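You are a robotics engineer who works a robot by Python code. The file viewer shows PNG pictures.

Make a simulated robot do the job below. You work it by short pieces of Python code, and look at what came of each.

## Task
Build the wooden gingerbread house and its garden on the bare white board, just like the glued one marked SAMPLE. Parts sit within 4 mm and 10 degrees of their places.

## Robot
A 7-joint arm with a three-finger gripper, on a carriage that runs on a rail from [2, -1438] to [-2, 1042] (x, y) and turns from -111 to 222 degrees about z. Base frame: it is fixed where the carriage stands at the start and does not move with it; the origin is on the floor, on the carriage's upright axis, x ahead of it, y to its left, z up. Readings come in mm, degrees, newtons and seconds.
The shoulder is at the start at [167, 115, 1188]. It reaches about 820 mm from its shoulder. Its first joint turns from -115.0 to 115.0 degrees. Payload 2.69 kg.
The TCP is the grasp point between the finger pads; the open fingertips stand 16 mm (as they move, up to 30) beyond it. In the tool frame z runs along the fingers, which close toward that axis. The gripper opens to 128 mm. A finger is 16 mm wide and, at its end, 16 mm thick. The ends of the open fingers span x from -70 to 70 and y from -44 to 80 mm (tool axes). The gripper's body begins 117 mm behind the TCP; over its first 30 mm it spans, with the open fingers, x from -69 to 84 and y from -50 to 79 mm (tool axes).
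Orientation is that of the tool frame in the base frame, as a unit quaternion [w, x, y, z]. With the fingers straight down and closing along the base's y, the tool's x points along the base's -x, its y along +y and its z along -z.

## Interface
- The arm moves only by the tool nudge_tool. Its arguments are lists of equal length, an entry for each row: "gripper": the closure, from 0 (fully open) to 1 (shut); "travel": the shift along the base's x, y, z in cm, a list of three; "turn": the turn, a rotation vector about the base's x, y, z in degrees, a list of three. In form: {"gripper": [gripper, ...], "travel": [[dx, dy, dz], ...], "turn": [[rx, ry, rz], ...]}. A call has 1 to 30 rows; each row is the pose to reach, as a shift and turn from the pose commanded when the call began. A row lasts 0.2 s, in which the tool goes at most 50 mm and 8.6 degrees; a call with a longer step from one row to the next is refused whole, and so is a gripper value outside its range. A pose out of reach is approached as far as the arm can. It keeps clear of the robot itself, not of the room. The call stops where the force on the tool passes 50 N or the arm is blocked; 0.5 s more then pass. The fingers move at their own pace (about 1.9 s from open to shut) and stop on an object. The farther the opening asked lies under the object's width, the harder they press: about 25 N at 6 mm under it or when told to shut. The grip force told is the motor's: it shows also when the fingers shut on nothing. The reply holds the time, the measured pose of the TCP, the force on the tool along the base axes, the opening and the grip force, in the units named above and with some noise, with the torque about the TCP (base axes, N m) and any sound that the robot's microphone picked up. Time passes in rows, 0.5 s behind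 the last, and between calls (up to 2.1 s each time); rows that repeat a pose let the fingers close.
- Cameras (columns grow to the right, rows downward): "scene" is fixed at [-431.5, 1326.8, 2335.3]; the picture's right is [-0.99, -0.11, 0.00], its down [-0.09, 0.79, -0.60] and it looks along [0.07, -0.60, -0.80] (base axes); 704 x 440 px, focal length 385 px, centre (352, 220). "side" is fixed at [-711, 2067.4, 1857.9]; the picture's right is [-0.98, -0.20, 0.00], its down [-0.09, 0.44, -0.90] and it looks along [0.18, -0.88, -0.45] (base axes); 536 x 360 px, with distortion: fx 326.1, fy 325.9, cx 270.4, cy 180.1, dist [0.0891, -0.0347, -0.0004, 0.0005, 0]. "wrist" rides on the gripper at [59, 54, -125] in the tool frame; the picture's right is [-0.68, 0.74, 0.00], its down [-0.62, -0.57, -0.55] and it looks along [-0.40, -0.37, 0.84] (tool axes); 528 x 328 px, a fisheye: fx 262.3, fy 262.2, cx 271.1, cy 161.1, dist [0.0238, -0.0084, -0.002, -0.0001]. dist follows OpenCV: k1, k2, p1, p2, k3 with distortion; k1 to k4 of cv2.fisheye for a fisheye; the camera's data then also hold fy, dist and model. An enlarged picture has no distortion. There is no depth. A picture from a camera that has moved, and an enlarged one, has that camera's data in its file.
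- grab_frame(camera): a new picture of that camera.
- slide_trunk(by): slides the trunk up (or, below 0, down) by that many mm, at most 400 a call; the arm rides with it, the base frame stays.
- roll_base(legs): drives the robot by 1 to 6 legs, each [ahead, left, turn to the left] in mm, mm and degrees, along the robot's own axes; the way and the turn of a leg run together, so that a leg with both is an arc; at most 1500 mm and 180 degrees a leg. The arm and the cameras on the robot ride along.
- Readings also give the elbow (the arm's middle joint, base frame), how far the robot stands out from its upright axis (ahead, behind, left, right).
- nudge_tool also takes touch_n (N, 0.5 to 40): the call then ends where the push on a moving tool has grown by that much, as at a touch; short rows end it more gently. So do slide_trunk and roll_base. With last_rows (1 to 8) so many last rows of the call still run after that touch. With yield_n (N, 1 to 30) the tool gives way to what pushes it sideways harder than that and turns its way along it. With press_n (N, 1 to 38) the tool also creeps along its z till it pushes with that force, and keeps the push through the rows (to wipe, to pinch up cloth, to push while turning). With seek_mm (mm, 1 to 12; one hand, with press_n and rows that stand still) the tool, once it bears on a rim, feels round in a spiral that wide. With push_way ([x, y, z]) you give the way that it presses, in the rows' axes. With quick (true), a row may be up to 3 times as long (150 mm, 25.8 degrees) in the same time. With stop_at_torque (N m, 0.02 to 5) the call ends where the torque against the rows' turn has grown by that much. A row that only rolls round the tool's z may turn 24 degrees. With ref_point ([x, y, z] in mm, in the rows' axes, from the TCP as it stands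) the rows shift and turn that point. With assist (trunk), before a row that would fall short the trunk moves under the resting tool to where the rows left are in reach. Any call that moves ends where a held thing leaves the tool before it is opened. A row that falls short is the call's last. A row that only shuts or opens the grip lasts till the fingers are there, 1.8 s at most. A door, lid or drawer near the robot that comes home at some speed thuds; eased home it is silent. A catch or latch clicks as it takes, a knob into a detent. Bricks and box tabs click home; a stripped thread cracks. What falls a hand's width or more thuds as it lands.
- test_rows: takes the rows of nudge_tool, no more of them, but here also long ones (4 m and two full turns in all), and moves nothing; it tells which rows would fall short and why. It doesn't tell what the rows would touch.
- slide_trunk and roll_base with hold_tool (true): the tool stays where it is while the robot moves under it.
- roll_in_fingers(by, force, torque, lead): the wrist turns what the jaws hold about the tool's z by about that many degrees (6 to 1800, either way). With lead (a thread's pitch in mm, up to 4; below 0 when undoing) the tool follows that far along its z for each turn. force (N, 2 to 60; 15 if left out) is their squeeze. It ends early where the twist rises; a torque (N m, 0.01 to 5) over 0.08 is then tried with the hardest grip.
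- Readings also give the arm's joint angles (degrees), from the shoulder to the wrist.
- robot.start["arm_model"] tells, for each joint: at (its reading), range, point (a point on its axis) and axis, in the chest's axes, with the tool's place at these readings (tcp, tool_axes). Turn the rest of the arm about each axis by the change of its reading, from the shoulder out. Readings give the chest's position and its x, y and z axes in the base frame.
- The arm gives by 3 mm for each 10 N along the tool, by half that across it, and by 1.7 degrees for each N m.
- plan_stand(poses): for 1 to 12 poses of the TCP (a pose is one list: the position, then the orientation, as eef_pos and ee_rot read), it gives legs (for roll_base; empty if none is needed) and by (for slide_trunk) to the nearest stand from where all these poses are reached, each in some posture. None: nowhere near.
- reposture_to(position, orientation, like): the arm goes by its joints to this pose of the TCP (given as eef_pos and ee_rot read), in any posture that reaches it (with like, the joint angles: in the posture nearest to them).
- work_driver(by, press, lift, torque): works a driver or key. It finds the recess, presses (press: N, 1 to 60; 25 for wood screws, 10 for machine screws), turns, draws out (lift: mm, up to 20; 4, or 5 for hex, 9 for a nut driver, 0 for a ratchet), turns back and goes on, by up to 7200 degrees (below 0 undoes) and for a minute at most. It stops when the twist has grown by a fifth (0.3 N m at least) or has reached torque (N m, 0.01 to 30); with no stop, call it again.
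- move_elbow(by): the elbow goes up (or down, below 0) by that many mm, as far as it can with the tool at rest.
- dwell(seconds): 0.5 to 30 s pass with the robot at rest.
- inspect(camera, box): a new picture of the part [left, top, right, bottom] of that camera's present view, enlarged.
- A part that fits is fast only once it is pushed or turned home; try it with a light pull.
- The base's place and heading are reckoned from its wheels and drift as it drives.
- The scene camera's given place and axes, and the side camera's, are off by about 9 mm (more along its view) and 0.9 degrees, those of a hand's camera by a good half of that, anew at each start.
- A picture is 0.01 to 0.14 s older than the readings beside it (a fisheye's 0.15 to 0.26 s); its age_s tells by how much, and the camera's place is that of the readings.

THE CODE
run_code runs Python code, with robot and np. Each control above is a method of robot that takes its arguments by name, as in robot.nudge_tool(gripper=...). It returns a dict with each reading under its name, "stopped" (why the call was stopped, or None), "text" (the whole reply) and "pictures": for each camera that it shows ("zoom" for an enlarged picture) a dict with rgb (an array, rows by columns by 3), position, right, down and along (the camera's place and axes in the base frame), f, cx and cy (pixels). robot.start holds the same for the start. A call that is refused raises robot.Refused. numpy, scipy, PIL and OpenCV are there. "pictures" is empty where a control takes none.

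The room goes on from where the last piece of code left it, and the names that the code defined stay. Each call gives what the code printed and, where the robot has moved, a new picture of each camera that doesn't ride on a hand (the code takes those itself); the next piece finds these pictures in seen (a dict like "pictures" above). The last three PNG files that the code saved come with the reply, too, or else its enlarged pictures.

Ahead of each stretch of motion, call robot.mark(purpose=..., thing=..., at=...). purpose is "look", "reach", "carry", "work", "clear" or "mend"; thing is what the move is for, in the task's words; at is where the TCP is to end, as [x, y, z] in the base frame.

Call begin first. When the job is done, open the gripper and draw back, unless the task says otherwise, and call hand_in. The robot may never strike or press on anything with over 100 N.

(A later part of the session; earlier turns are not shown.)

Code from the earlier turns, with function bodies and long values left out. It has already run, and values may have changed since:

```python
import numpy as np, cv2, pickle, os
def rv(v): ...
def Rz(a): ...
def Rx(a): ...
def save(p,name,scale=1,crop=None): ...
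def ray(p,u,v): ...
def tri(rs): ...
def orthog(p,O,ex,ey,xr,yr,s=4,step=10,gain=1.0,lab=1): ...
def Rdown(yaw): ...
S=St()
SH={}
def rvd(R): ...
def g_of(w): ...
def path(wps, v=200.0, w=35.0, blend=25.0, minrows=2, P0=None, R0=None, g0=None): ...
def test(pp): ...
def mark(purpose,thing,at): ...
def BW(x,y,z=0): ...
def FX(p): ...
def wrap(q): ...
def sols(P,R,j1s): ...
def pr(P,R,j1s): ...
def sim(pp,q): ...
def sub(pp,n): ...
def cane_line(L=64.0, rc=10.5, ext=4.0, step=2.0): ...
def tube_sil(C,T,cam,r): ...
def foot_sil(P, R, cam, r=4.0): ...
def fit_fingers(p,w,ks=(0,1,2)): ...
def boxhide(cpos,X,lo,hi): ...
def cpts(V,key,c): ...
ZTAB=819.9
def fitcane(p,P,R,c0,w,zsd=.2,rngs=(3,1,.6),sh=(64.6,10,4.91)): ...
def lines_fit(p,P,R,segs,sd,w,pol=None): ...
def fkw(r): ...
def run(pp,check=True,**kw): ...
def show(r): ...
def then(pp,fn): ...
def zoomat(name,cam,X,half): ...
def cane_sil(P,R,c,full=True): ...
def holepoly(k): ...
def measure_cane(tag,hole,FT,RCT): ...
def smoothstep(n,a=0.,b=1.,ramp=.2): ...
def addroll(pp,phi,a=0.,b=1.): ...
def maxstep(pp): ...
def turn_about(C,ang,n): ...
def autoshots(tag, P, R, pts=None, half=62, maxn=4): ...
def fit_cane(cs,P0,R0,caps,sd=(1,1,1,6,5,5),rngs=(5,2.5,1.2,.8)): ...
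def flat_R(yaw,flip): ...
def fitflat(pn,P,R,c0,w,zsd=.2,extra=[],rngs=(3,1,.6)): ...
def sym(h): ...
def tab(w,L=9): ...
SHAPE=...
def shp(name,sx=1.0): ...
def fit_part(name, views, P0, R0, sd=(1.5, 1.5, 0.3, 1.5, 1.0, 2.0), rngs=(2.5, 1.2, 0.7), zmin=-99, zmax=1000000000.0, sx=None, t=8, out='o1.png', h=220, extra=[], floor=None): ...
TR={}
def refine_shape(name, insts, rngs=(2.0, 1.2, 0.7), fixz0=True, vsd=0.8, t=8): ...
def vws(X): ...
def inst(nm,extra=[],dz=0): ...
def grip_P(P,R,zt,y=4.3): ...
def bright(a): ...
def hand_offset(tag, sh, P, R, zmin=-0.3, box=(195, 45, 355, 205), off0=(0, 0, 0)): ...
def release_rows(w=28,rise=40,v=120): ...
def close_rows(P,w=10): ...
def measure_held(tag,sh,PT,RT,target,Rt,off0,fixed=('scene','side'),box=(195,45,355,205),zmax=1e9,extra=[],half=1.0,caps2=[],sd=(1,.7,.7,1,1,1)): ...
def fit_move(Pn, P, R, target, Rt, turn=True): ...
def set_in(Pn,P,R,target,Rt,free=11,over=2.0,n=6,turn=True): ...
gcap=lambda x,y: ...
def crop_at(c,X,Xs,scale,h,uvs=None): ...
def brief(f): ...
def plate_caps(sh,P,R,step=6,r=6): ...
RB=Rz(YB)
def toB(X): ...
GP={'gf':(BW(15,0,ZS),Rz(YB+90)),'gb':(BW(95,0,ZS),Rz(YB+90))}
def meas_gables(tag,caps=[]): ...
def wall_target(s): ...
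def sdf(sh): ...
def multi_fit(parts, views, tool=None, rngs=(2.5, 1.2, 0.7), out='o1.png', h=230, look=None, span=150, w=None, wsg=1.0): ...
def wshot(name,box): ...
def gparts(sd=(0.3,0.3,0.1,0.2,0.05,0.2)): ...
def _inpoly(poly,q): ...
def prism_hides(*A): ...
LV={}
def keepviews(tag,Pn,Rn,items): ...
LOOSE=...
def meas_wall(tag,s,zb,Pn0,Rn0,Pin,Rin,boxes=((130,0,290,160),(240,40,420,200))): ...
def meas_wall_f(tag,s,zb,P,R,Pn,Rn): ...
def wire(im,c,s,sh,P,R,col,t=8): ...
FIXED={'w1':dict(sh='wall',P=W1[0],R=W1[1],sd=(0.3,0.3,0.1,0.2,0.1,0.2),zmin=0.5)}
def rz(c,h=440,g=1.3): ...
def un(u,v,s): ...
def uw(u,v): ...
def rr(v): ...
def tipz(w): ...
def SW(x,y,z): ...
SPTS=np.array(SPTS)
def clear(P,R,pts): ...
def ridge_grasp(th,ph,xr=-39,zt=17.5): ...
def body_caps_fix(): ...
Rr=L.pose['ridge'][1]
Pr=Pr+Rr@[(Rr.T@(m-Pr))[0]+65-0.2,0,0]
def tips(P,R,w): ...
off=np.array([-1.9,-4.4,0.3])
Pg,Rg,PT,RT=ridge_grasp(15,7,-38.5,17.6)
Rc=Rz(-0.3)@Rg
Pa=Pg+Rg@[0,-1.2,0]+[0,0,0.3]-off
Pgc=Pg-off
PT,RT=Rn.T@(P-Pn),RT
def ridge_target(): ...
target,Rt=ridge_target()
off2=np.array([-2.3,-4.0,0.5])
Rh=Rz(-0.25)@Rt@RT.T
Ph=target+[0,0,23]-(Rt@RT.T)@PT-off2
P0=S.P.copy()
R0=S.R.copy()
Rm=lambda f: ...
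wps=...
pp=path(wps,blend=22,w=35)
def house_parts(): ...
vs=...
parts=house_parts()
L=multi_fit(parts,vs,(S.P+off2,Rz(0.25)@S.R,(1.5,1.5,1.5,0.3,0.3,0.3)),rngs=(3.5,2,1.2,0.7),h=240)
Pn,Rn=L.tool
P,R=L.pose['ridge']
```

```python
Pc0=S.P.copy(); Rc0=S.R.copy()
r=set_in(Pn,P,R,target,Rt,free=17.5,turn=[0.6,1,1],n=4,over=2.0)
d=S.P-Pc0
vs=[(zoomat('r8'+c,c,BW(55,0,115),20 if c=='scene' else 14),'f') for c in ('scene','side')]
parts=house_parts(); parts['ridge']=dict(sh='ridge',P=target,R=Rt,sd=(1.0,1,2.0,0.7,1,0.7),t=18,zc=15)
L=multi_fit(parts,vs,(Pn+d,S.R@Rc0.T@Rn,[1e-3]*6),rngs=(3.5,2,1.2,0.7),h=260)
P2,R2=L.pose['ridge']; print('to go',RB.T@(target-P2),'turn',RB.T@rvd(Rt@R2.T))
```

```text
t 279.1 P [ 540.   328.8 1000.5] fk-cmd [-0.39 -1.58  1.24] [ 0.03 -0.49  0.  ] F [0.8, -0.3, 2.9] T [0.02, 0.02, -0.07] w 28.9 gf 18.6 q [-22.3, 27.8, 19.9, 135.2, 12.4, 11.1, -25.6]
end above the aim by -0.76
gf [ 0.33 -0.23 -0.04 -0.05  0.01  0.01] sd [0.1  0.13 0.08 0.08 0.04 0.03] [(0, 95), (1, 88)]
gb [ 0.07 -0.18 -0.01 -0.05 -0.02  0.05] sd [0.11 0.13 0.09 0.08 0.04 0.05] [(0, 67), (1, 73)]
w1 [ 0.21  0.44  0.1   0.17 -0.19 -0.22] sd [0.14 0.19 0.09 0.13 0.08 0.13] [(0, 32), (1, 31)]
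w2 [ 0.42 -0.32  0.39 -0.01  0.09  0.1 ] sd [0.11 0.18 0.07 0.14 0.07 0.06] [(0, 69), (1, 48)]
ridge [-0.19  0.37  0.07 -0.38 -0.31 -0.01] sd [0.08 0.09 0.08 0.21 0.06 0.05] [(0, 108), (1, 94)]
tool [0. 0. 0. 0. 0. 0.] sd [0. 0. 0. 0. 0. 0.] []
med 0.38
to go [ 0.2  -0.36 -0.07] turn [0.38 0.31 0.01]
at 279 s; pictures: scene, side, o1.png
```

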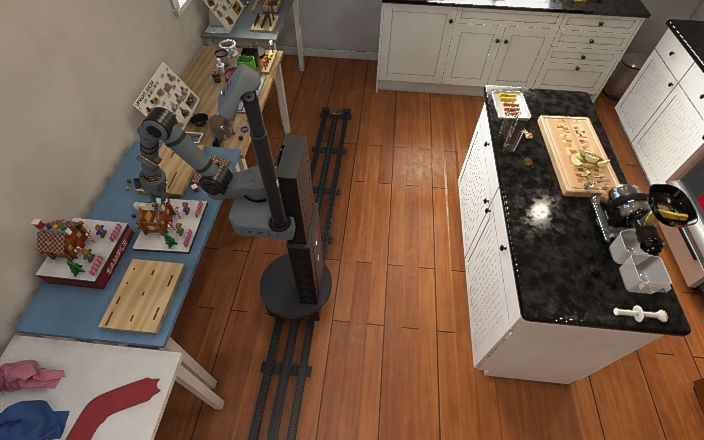

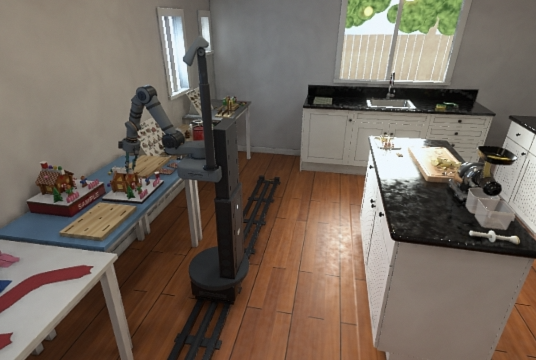

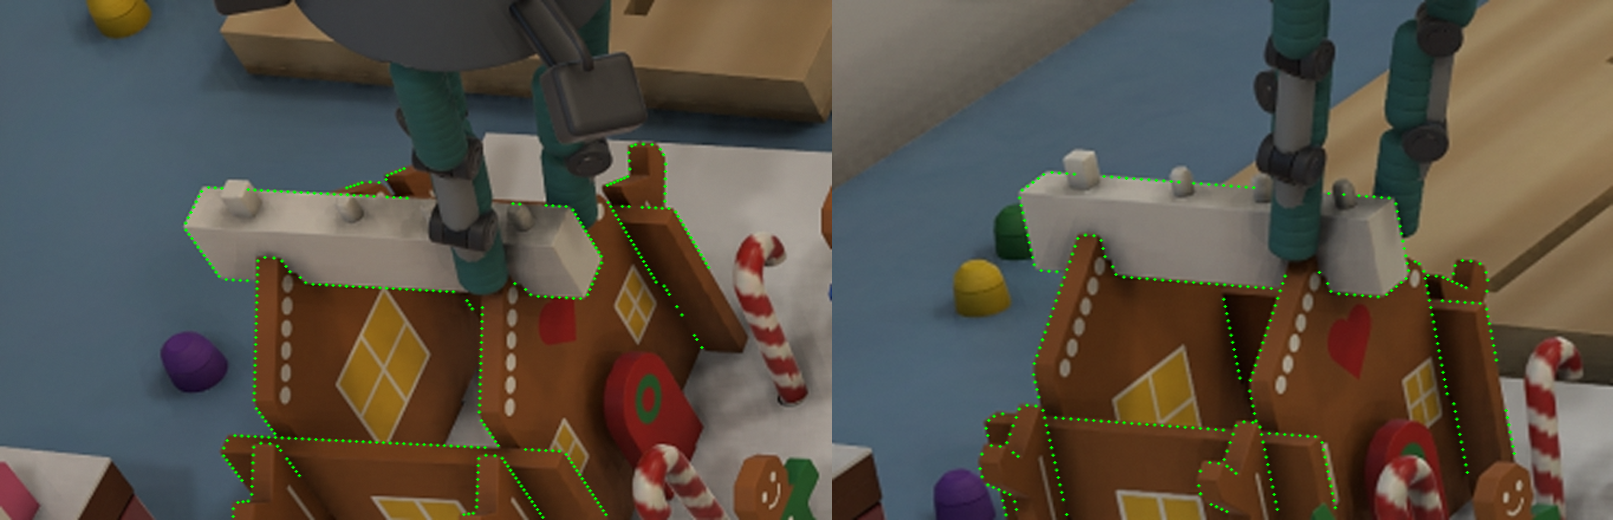

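```python
RG=(P2.copy(),R2.copy())
FIXED['ridge']=dict(sh='ridge',P=RG[0],R=RG[1],sd=(0.3,0.3,0.1,0.2,0.1,0.2),t=18,zc=15)
print({k:len(v) for k,v in LV.items()})
ra=zoomat('ra','scene',(470,-10,830),30); rb=zoomat('rb','side',(470,-10,830),22)
save(np.hstack([rz(ra,440),rz(rb,440)]),'o1.png')
save(np.hstack([rz(c,400,1.5) for c in LV['roofA']+LV['roofB']]),'o2.png')
print([c['position'].round(0) for c in LV['roofA']+LV['roofB']])
```

```text
{'ridge': 1, 'purple': 2, 'yellow': 2, 'green': 2, 'chim': 3, 'roofA': 2, 'roofB': 2}
[array([ 527.,  322., 1150.]), array([ 523., -170., 1036.]), array([ 527.,  322., 1150.]), array([ 523., -170., 1036.])]
at 279 s; pictures: o1.png, o2.png
```

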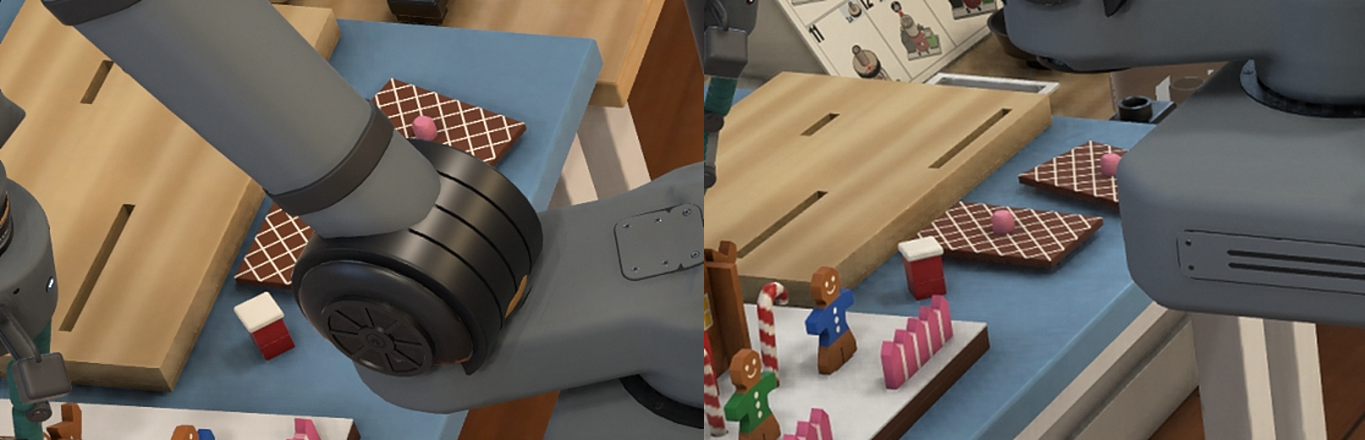

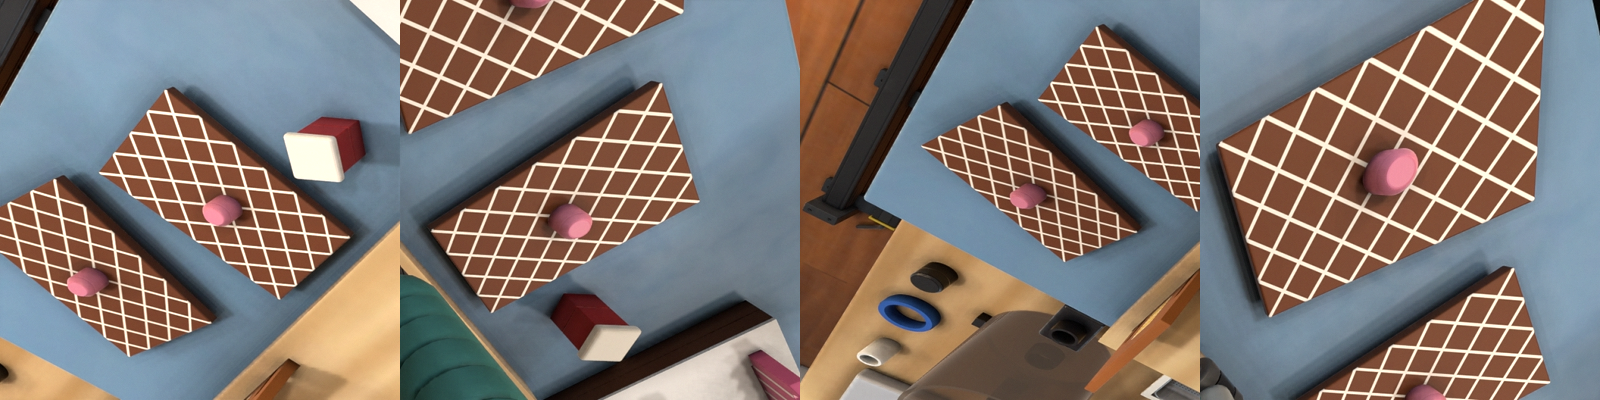

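```python
cs=LV['roofA']+LV['roofB']
sc4=[400/c['rgb'].shape[0] for c in cs]
def U(i,u,v): return ray(cs[i],*un(u-400*i,v,sc4[i]))
A_=[tri([U(0,166,90),U(1,698,201)]),tri([U(0,100,172),U(1,661,83)]),tri([U(0,279,299),U(1,432,231)]),tri([U(0,349,238),U(1,492,312)])]
for a in A_: print(a)
B_=[tri([U(2,1000,104),U(3,1534,199)]),tri([U(2,1063,261),U(3,1220,145)]),tri([U(2,1136,232),U(3,1271,317)])]
for a in B_: print(a)
ims=[]
for c in (cs[1],cs[0],rb): ims.append(orthog(c,np.array([479.5,16,ZTAB+8]),np.array([1.,0,0]),np.array([0,1.,0]),(-75,75),(-55,55),4,gain=1.3))
save(np.hstack(ims),'o1.png')
save(np.hstack([rz(cs[3],700,1.5),rz(zoomat('rb2','side',(470,0,830),11),700)]),'o2.png')
```

```text
(array([416.76,  60.37, 831.83]), [0.45813767613094497, 0.45813767613090367])
(array([413.42, -18.1 , 831.95]), [0.19759594711060297, 0.1975959471106948])
(array([531.77, -22.74, 832.77]), [0.05686997152769211, 0.05686997152765775])
(array([535.11,  55.35, 832.51]), [0.3515521494977724, 0.3515521494978549])
(array([397.74, -42.29, 831.67]), [0.1501907510356797, 0.15019075103563762])
(array([ 487.53, -152.51,  833.62]), [0.3409450066381531, 0.34094500663829375])
(array([511.21, -77.78, 833.38]), [0.3185135542209829, 0.31851355422101396])
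at 279 s; pictures: o1.png, o2.png
```

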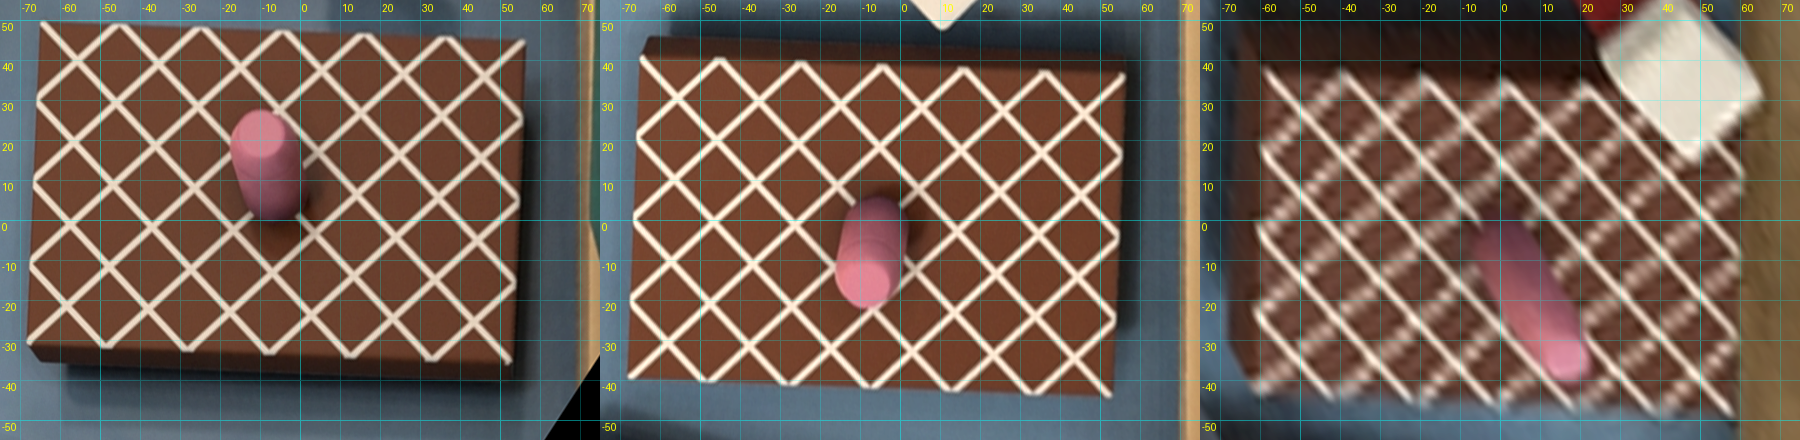

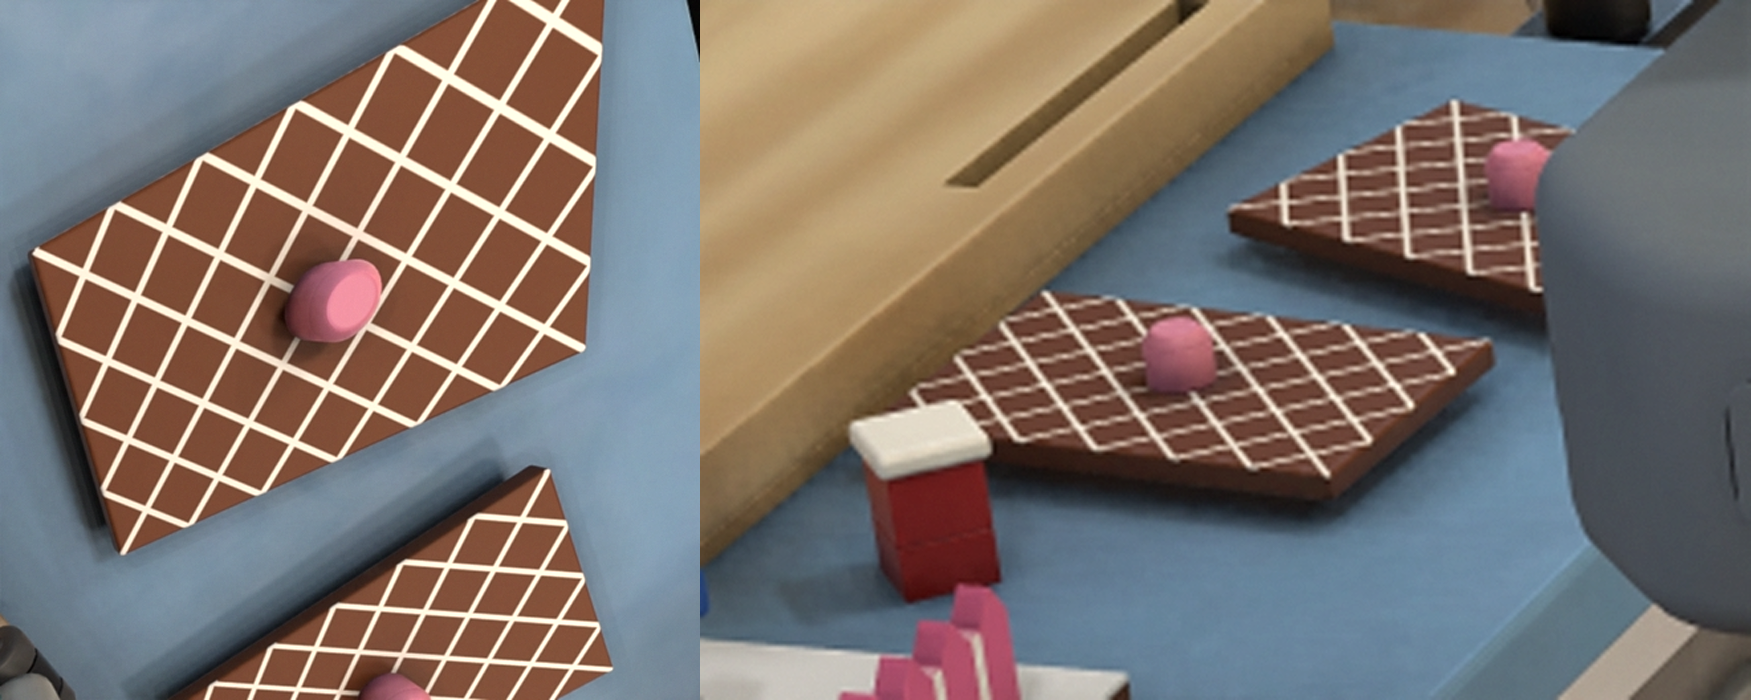

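```python
SHAPE['roof']=[(-60,-40),(60,-40),(60,40),(-60,40)]
RFL=Rx(90)   # part y = up
def roofpart(P,yaw,sd=(2,1.5,2,0.01,1.5,0.01)): return dict(sh='roof',P=np.array(P,float),R=Rz(yaw)@RFL,sd=sd,t=6,zc=0)
for nm,P_,yw in(('roofA',(474.3,18.7,829),-2.25),('roofB',(442.6,-97.4,829.3),-17.4)):
    L=multi_fit({nm:roofpart(P_,yw)},[(c,'f') for c in LV[nm]]+[(rb,'f')],None,h=150,out='o1.png' if nm=='roofA' else 'o2.png')
    print(L.pose[nm][0],rvd(L.pose[nm][1]@RFL.T)); TR[nm]=L.pose[nm]
# knob profile from the side picture
c=SH['rb2']; c=FX(c); Pk=TR['roofA'][0]+[0,0,3]
d=c['position']-Pk; d[2]=0; d/=np.linalg.norm(d); ex=np.cross([0,0,1.],d)
save(orthog(c,Pk,ex,np.array([0,0,1.]),(-20,20),(-10,28),12,step=5,gain=1.3),'o3.png')
print(np.degrees(np.arctan2(c['position'][2]-Pk[2],np.linalg.norm((c['position']-Pk)[:2]))))
```

```text
roofA [ 0.08  0.12 -0.06 -0.   -0.05  0.  ] sd [0.03 0.03 0.03 0.01 0.04 0.01] [(0, 130), (1, 147), (2, 73)]
med 0.51
[474.38  18.76 829.12] [-0.  -0.  -2.3]
roofB [ 0.65 -0.21  0.01 -0.    0.    0.01] sd [0.04 0.05 0.03 0.01 0.04 0.01] [(0, 87), (1, 159), (2, 41)]
med 0.86
[443.22 -97.6  829.09] [ -0.    -0.01 -17.4 ]
23.459762603369555
at 279 s; pictures: o1.png, o2.png, o3.png
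```

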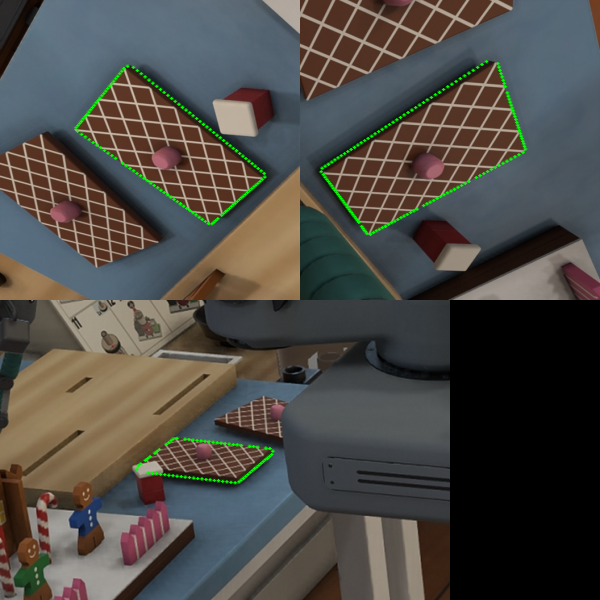

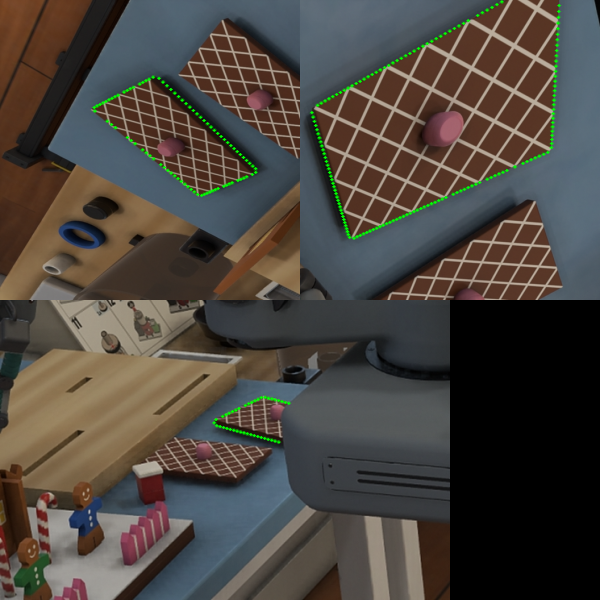

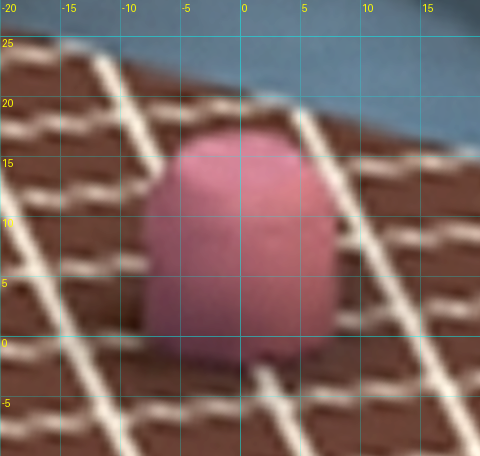

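```python
AL40=40.0
def roof_target(s):
    Pc=(GP['gf'][0]+GP['gb'][0])/2; Rh_=ridge_target()[1]
    Rs=Rh_@Rx(-s*AL40)              # z = slope normal
    down=Rs@[0,s,0]; n=Rs[:,2]
    ear=Pc+Rh_@[0,s*76.1,73.9]
    return ear-40*down+3*n,Rs@RFL,down,n
for s_ in(-1,1):
    Pt_,Rt_,dn,nn_=roof_target(s_); print(toB(Pt_),dn,nn_)
off=np.array([-1.8,-4.2,0.5])
PA_,RA_=TR['roofA']
Rg=Rdown(88)
Pg=PA_+[0,0,3+0.8+28.3]-off
P0=S.P.copy(); R0=S.R.copy()
Rm=lambda f: rv(rvd(Rg@R0.T)*f)@R0
Ph=Pg+[0,0,22]
wps=[(P0-42*R0[:,2],None,g_of(39),110),(np.array([515,235,1020]),Rm(0.35),None,200),(np.array([484,70,930]),Rm(0.93),g_of(34),200),(Ph+[0,6,16],Rg,None,150),(Ph,Rg,None,80)]
pp=[(P0,R0,g_of(39))]+path(wps,g0=g_of(39),blend=20,w=40)
print(len(pp),maxstep(pp),test(pp))
for a in pp: print(a[0].round(0))
target,Rt,dn,nrm=roof_target(-1)
PT=Rg.T@(PA_-(Pg+off)); RT=Rg.T@RA_
Rp=Rt@RT.T; Pp=target-Rp@PT
p2=path([(Pg,Rg),(Pg+[0,0,80],Rg),(Pp+60*nrm,Rp),(Pp,Rp)],P0=Ph,R0=Rg,v=400,w=80)
print(test(sub(pp,14)+sub(p2,16)) if False else test(pp+p2))
for Pq,Rq in((Pg,Rg),(Pp,Rp)):
    print([q.round(0) for q in sols(Pq,Rq,[-20,0,20,40,60])])
```

```text
[ 55.55 -47.23 102.67] [ 0.03 -0.77 -0.64] [ 0.03 -0.64  0.77]
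[ 54.69  47.54 102.67] [-0.03  0.77 -0.64] [-0.03  0.64  0.77]
17 (np.float64(30.5), np.float64(8.1)) every row is in reach
[541. 332. 996.]
[ 538.  332. 1005.]
[ 533.  331. 1026.]
[ 528.  319. 1034.]
[ 524.  294. 1030.]
[ 520.  268. 1026.]
[ 516.  243. 1021.]
[ 512.  217. 1010.]
[507. 191. 996.]
[502. 165. 982.]
[497. 139. 967.]
[492. 112. 953.]
[487.  86. 939.]
[482.  60. 923.]
[478.  38. 905.]
[476.  25. 889.]
[476.  23. 883.]
every row is in reach
[array([ -20.,   70.,   60.,   88.,  -10.,   37., -147.]), array([ -20.,   70.,   60.,   88., -171.,  -37.,   52.]), array([   0.,   46.,   54.,  104.,   -6.,   25., -140.]), array([   0.,   46.,   54.,  104., -174.,  -25.,   53.]), array([  20.,   19.,   52.,  113.,   -5.,   18., -131.]), array([  20.,   19.,   52.,  113., -176.,  -18.,   58.]), array([  40.,  -11.,   51.,  114.,   -4.,   17., -122.]), array([  40.,  -11.,   51.,  114., -176.,  -17.,   67.]), array([  60.,  -39.,   53.,  107.,   -6.,   23., -115.]), array([  60.,  -39.,   53.,  107., -174.,  -23.,   77.])]
[array([ -20.,   53.,   62.,   70.,    5.,   91., -169.]), array([ -20.,   53.,   62.,   70., -121.,  -91.,   65.]), array([   0.,   28.,   55.,   86.,   14.,   79., -167.]), array([   0.,   28.,   55.,   86., -121.,  -79.,   58.]), array([  20.,    1.,   53.,   91.,   22.,   73., -163.]), array([  20.,    1.,   53.,   91., -118.,  -73.,   58.]), array([  40.,  -26.,   55.,   86.,   25.,   72., -157.]), array([  40.,  -26.,   55.,   86., -115.,  -72.,   63.]), array([  60.,  -52.,   61.,   72.,   23.,   76., -149.]), array([  60.,  -52.,   61.,   72., -114.,  -76.,   74.])]
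at 279 s; pictures: scene, side
```

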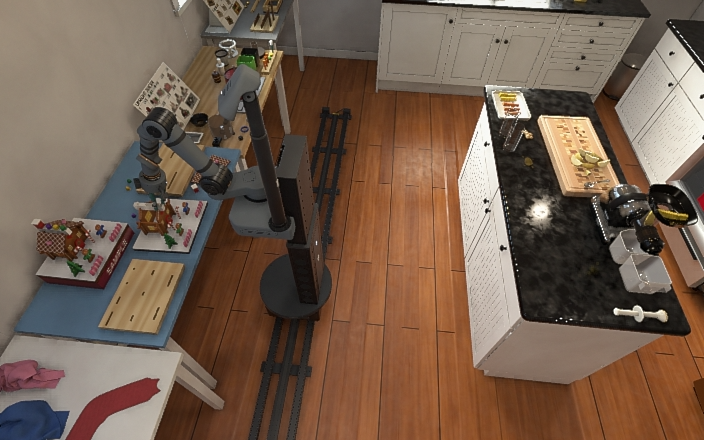

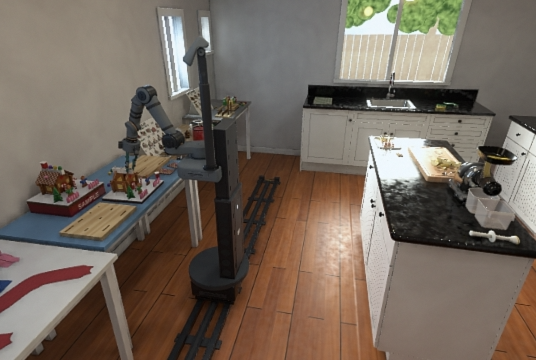

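```python
Rg=Rdown(72)
wps=[(P0-42*R0[:,2],None,g_of(39),110),(np.array([515,235,1020]),Rm(0.35),None,210),(np.array([484,70,930]),Rm(0.93),g_of(34),210),(Ph+[0,6,16],Rg,None,150),(Ph,Rg,None,80)]
pp=[(P0,R0,g_of(39))]+path(wps,g0=g_of(39),blend=20,w=40)
print(len(pp),maxstep(pp),test(pp))
mark('clear','ridge',P0-42*R0[:,2])
r=run(pp[:3])
mark('reach','roof panel',Pg)
r=run(pp[3:])
def roof_hover(tag,nm,off):
    vs=[(wshot(tag+'a',(110,20,290,200)),'w'),(wshot(tag+'b',(250,20,430,200)),'w'),(zoomat(tag+'s','scene',TR[nm][0]+[0,0,20],18),'f'),(zoomat(tag+'d','side',TR[nm][0]+[0,0,20],13),'f')]
    L=multi_fit({nm:dict(sh='roof',P=TR[nm][0],R=TR[nm][1],sd=(1,0.3,1,0.01,0.5,0.01),t=6,zc=0)},vs,(S.P+off,S.R,(1.5,1.5,1.5,0.3,0.3,0.3)),rngs=(4,2.5,1.2,0.7),h=220)
    Pn,Rn=L.tool; print('off',Pn-S.P,rvd(Rn@S.R.T),'roof - tool',L.pose[nm][0]-Pn,'in tool',Rn.T@(L.pose[nm][0]-Pn))
    return L
L=roof_hover('ra1','roofA',off)
```

```text
15 (np.float64(37.4), np.float64(8.1)) every row is in reach
t 281.2 P [ 533.7  329.3 1028.4] fk-cmd [ 0.46 -0.41  0.46] [ 0.11 -0.49 -0.16] F [-0.6, -0.9, -0.5] T [0.01, -0.02, -0.03] w 38.7 gf 0.2 q [-23.5, 29.8, 13.9, 134.5, 5.2, 18.8, -22.8]
t 284.1 P [474.5  21.1 884.6] fk-cmd [-2.07 -0.65  0.09] [ 0.56  0.03 -0.19] F [0.4, -0.3, -0.5] T [-0.01, 0.06, -0.02] w 33.7 gf 0.1 q [25.6, 11.1, 47.4, 114.8, -3.9, 21.0, -115.0]
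roofA [ 0.33 -0.31 -0.09  0.   -0.17  0.01] sd [0.07 0.09 0.09 0.01 0.05 0.01] [(0, 84), (1, 89), (2, 135), (3, 115)]
tool [-1.78  1.   -0.38  0.14  0.05  0.16] sd [0.11 0.27 0.17 0.27 0.09 0.06] []
med 0.3
off [-3.58 -3.2   0.12] [0.14 0.05 0.16] roof - tool [  2.12  -0.92 -54.03] in tool [ 0.34 -2.38 54.03]
at 284 s; pictures: scene, side, o1.png
```

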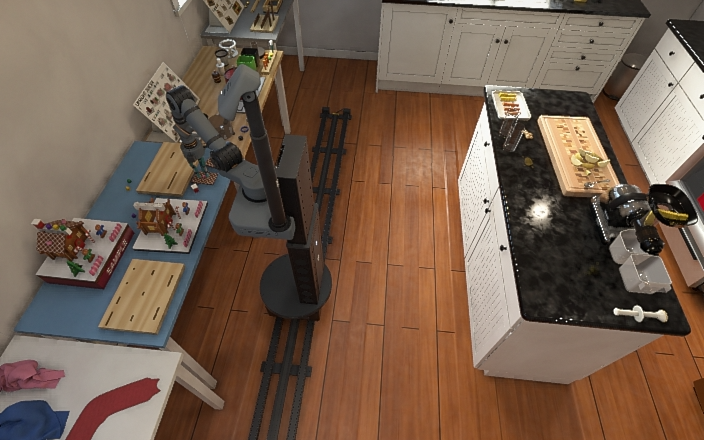

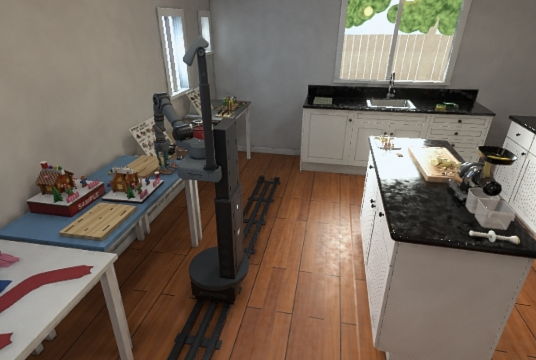

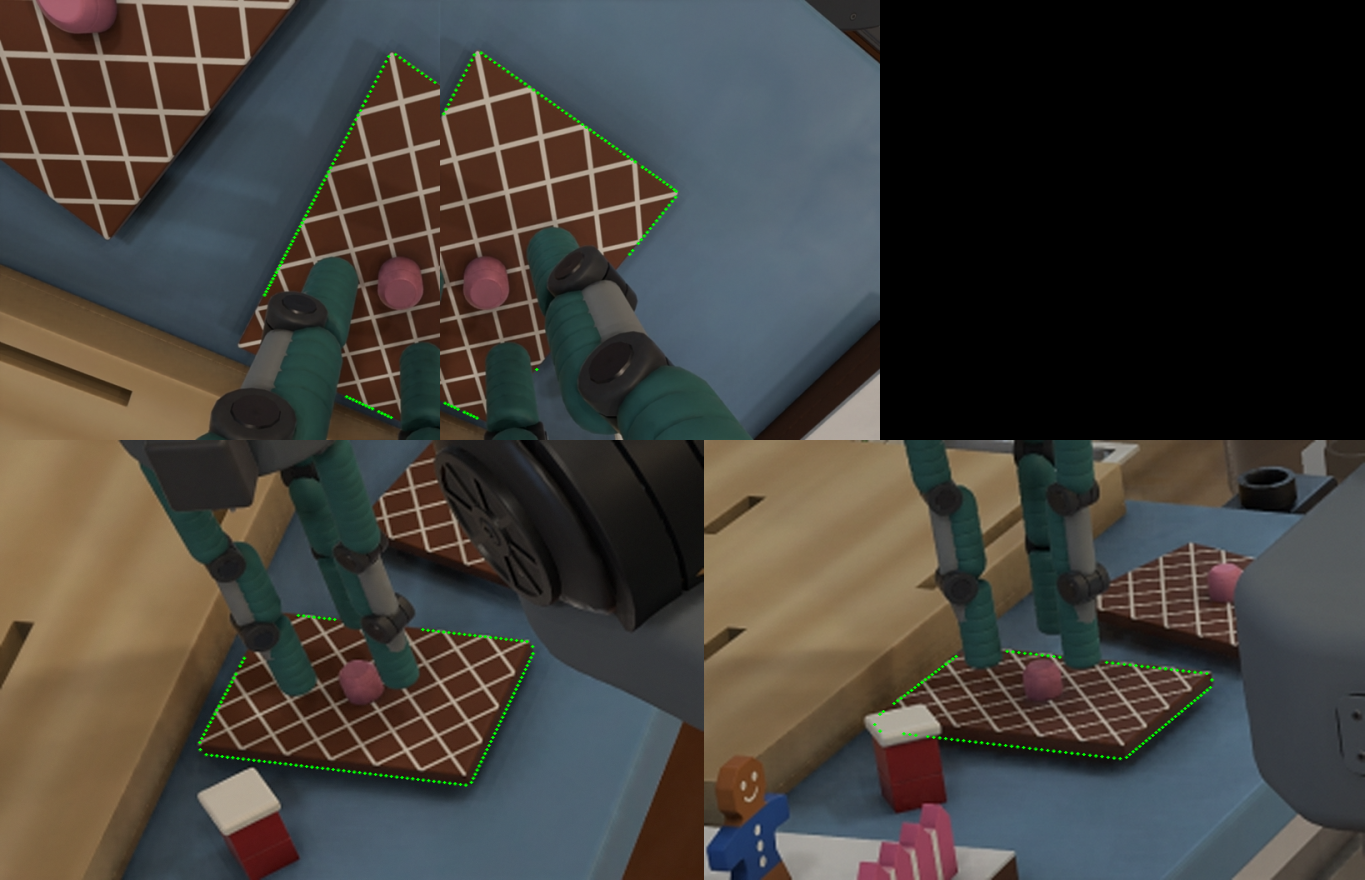

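```python
Pn,Rn=L.tool; PA_,RA_=L.pose['roofA']; off=Pn-S.P
keepviews('kv5',Pn,Rn,{'roofB':((443,-97.6,829),90),'chim':LOOSE['chim']})
Pg=S.P+(PA_-Pn)+[0,0,3+28.6]
pp=path([(Pg+[0,0,0.6],None,g_of(26),55)],blend=15)+[(Pg,S.R,g_of(17)),(Pg,S.R,g_of(9)),(Pg,S.R,g_of(9))]
r=run(pp)
vs=[(wshot('ra2a',(110,0,290,180)),'w'),(wshot('ra2b',(250,0,430,180)),'w'),(zoomat('ra2s','scene',PA_+[0,0,10],16),'f'),(zoomat('ra2d','side',PA_+[0,0,10],11),'f')]
PT=np.array([0,0,31.6]); RT=Rn.T@RA_
L=multi_fit({'roof':dict(sh='roof',P=PT,R=RT,sd=(0.5,1,0.5,0.5,1.5,0.5),t=6,zc=0,held=True)},vs,(S.P+off,Rn,(1.5,1.5,1.5,0.3,0.3,0.3)),rngs=(3,2,1.2,0.7),h=220)
Pn,Rn=L.tool; P,R=L.pose['roof']; PT,RT=Rn.T@(P-Pn),Rn.T@R; print(Pn-S.P,PT)
```

```text
t 286.2 P [476.8  20.4 862.1] fk-cmd [-1.01 -0.9   1.07] [ 0.28  0.   -0.39] F [-0.2, 0.3, 2.9] T [-0.06, 0.02, -0.01] w 15.7 gf 21.9 q [25.3, 11.2, 51.5, 113.1, -3.7, 18.0, -113.3]
   >> mean force: [-1.46, -0.46, 2.57]
roof [-0.56 -0.35  0.05 -0.   -0.16  0.02] sd [0.02 0.08 0.02 0.2  0.02 0.15] [(0, 93), (1, 97), (2, 147), (3, 125)]
tool [ 0.69  0.58  0.89 -0.07 -0.18 -0.03] sd [0.11 0.14 0.11 0.19 0.16 0.06] []
med 0.24
[-2.89 -2.62  1.01] [ 0.19  0.52 31.95]
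at 286 s; pictures: scene, side, o1.png
```

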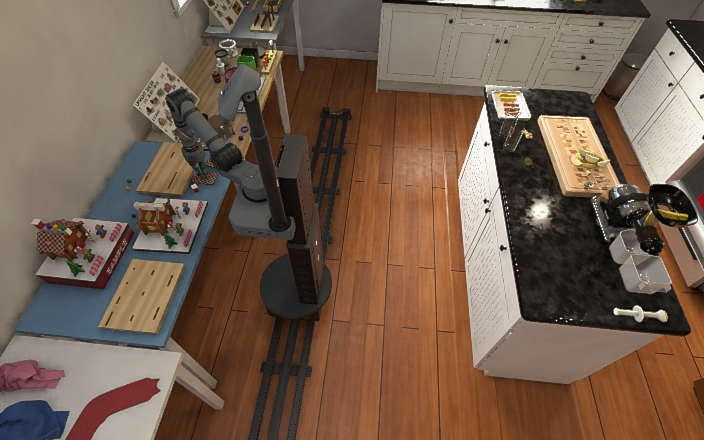

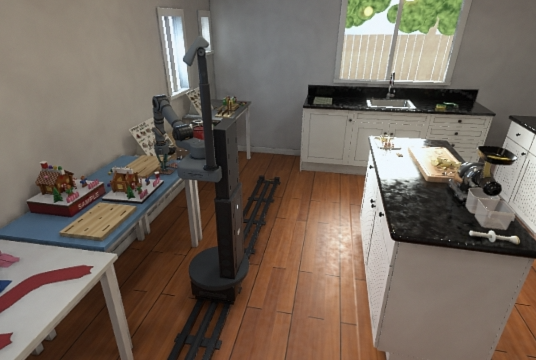

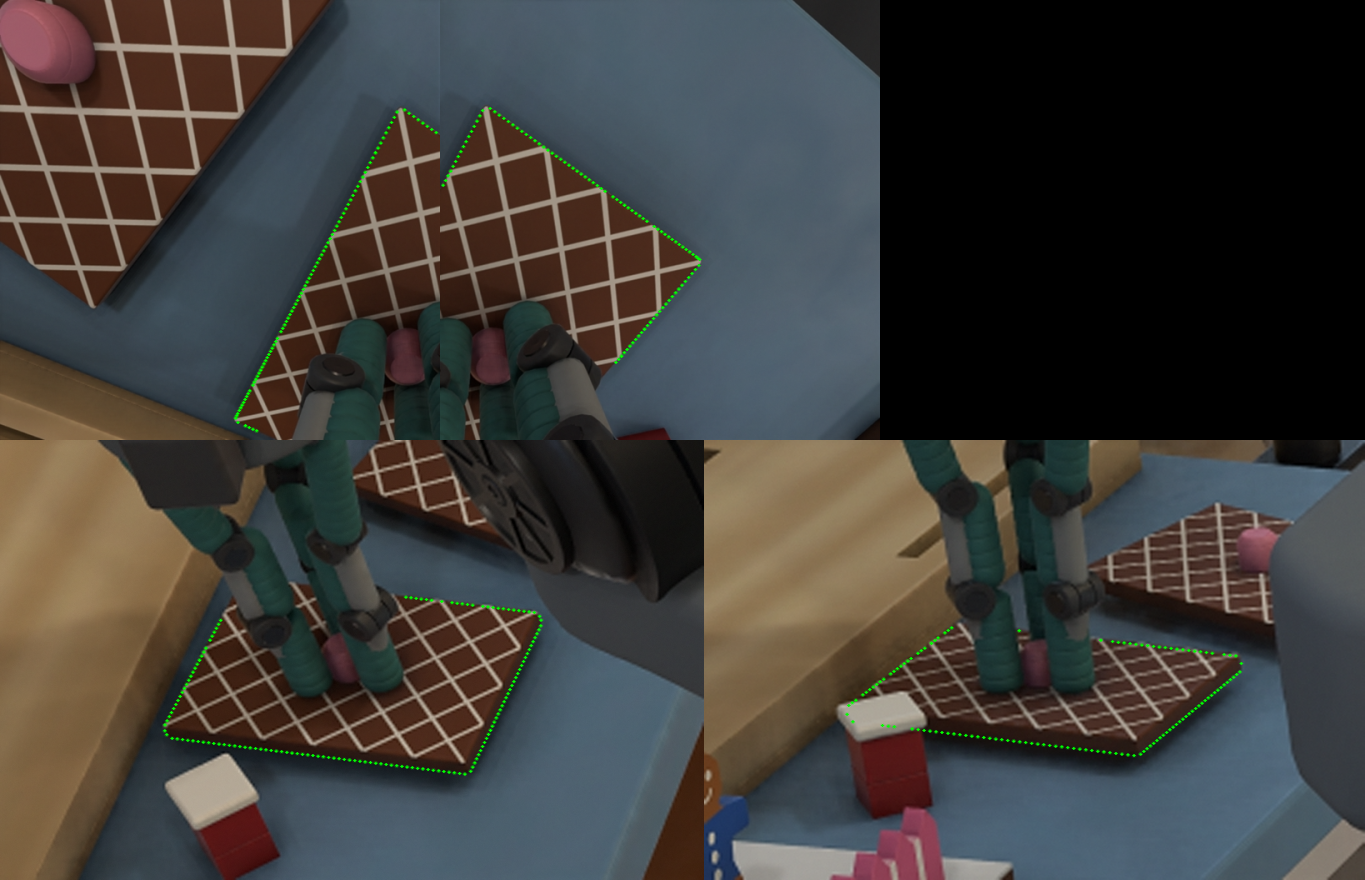

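```python
target,Rt,dn,nrm=roof_target(-1)
off2=np.array([-2.8,-3.5,0.5])
Rp=Rt@RT.T; Pp=target-Rp@PT-off2
Rh=rv(-rvd(Rn@S.R.T))@Rp
Ph=Pp+22*nrm-2.5*dn
P0=S.P.copy(); R0=S.R.copy()
Rm=lambda f: rv(rvd(Rh@R0.T)*f)@R0
wps=[(P0+[0,0,25],None,None,70),(P0+[15,30,95],Rm(0.15),None,190),(np.array([Ph[0]-15,185,1012]),Rm(0.85),None,200),(Ph+22*nrm,Rh,None,130),(Ph,Rh,None,70)]
pp=path(wps,blend=22,w=35)
print(len(pp),maxstep(pp),test(pp))
for a in pp:
    Q=a[0]+off2+a[1]@PT; Rq=a[1]@RT
    print(a[0].round(0),[toB(Q+Rq@[x,-9,z]).round(0).tolist() for x,z in((-60,-40),(-60,40))])
mark('carry','roof panel',Pp)
r=run(pp)
def roof_meas(tag,s,PT,RT,Pn0,Rn0,sd=(0.5,0.7,0.5,0.7,1.5,0.7),out='o1.png'):
    vs=[(wshot(tag+'a',(110,0,300,190)),'w'),(wshot(tag+'b',(240,0,430,190)),'w')]+[(zoomat(tag+c,c,BW(55,30*s,105),23 if c=='scene' else 16),'f') for c in ('scene','side')]
    parts=house_parts(); parts['roof']=dict(sh='roof',P=PT,R=RT,sd=sd,t=6,zc=0,held=True)
    L=multi_fit(parts,vs,(Pn0,Rn0,(1.5,1.5,1.5,0.3,0.3,0.3)),rngs=(4,2.5,1.2,0.7),h=230,out=out)
    Pn,Rn=L.tool; P,R=L.pose['roof']; d=target-P; t_=rvd(Rt@R.T); ax=Rt[:,0]
    print('off',Pn-S.P,'to go: along %.2f down %.2f normal %.2f'%(d@ax,d@dn,d@nrm),'turn',np.array([t_@ax,t_@dn,t_@nrm]))
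    return L,Pn,Rn,P,R
L,Pn,Rn,P,R=roof_meas('ra3',-1,PT,RT,S.P+off2,Rp)
save(rz(zoomat('ra3u','side',BW(55,-60,120),9),600,1.8),'o2.png')
```

```text
14 (np.float64(38.3), np.float64(6.5)) every row is in reach
[478.  22. 865.] [[-123.0, -268.0, -15.0], [-129.0, -347.0, -14.0]]
[478.  22. 878.] [[-123.0, -268.0, -2.0], [-129.0, -347.0, -2.0]]
[482.  29. 900.] [[-119.0, -261.0, 21.0], [-126.0, -340.0, 20.0]]
[488.  42. 932.] [[-112.0, -245.0, 56.0], [-118.0, -325.0, 51.0]]
[500.  63. 958.] [[-100.0, -224.0, 85.0], [-105.0, -303.0, 74.0]]
[519.  92. 972.] [[-81.0, -192.0, 105.0], [-85.0, -269.0, 85.0]]
[537. 121. 985.] [[-63.0, -162.0, 122.0], [-66.0, -237.0, 95.0]]
[556. 151. 998.] [[-43.0, -130.0, 141.0], [-45.0, -202.0, 105.0]]
[ 574.  181. 1008.] [[-25.0, -101.0, 158.0], [-26.0, -168.0, 114.0]]
[ 583.  206. 1008.] [[-15.0, -76.0, 160.0], [-16.0, -140.0, 113.0]]
[ 589.  230. 1004.] [[-9.0, -52.0, 158.0], [-9.0, -115.0, 108.0]]
[592. 247. 997.] [[-5.0, -35.0, 153.0], [-4.0, -96.0, 101.0]]
[592. 256. 987.] [[-5.0, -26.0, 143.0], [-4.0, -88.0, 92.0]]
[592. 259. 984.] [[-5.0, -23.0, 140.0], [-4.0, -85.0, 89.0]]
t 289.5 P [592.1 256.7 987.2] fk-cmd [-1.38 -1.9   1.66] [ 0.33  0.29 -0.23] F [0.4, -0.3, -1.0] T [-0.01, -0.03, 0.02] w 15.7 gf 21.9 q [23.8, -2.8, 51.9, 88.2, 19.1, 77.1, -145.5]
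gf [ 0.13 -0.39 -0.06 -0.13 -0.    0.04] sd [0.09 0.09 0.06 0.05 0.04 0.03] [(0, 50), (1, 21), (2, 96), (3, 89)]
gb [ 0.01 -0.08  0.04 -0.   -0.04  0.09] sd [0.09 0.11 0.07 0.07 0.04 0.04] [(0, 41), (2, 72), (3, 64)]
w1 [ 0.17  0.72  0.1   0.15 -0.09 -0.45] sd [0.09 0.13 0.09 0.13 0.07 0.13] [(0, 37), (1, 24), (2, 31), (3, 29)]
w2 [ 0.57 -0.61  0.25  0.11  0.1   0.08] sd [0.11 0.19 0.08 0.14 0.07 0.07] [(2, 57), (3, 46)]
ridge [-0.21  0.   -0.09  0.18  0.15 -0.16] sd [0.06 0.07 0.05 0.15 0.05 0.05] [(1, 54), (2, 110), (3, 90)]
roof [-0.15  0.13 -0.05 -0.38 -0.58 -0.08] sd [0.03 0.07 0.02 0.09 0.03 0.07] [(0, 93), (1, 98), (2, 118), (3, 85)]
tool [ 0.73 -0.07  1.08  0.52 -0.01  0.17] sd [0.09 0.1  0.09 0.08 0.05 0.07] []
med 0.44
off [-2.07 -3.57  1.58] to go: along -0.52 down 3.45 normal -23.03 turn [-0.14  0.17  0.43]
at 289 s; pictures: scene, side, o1.png, o2.png
```

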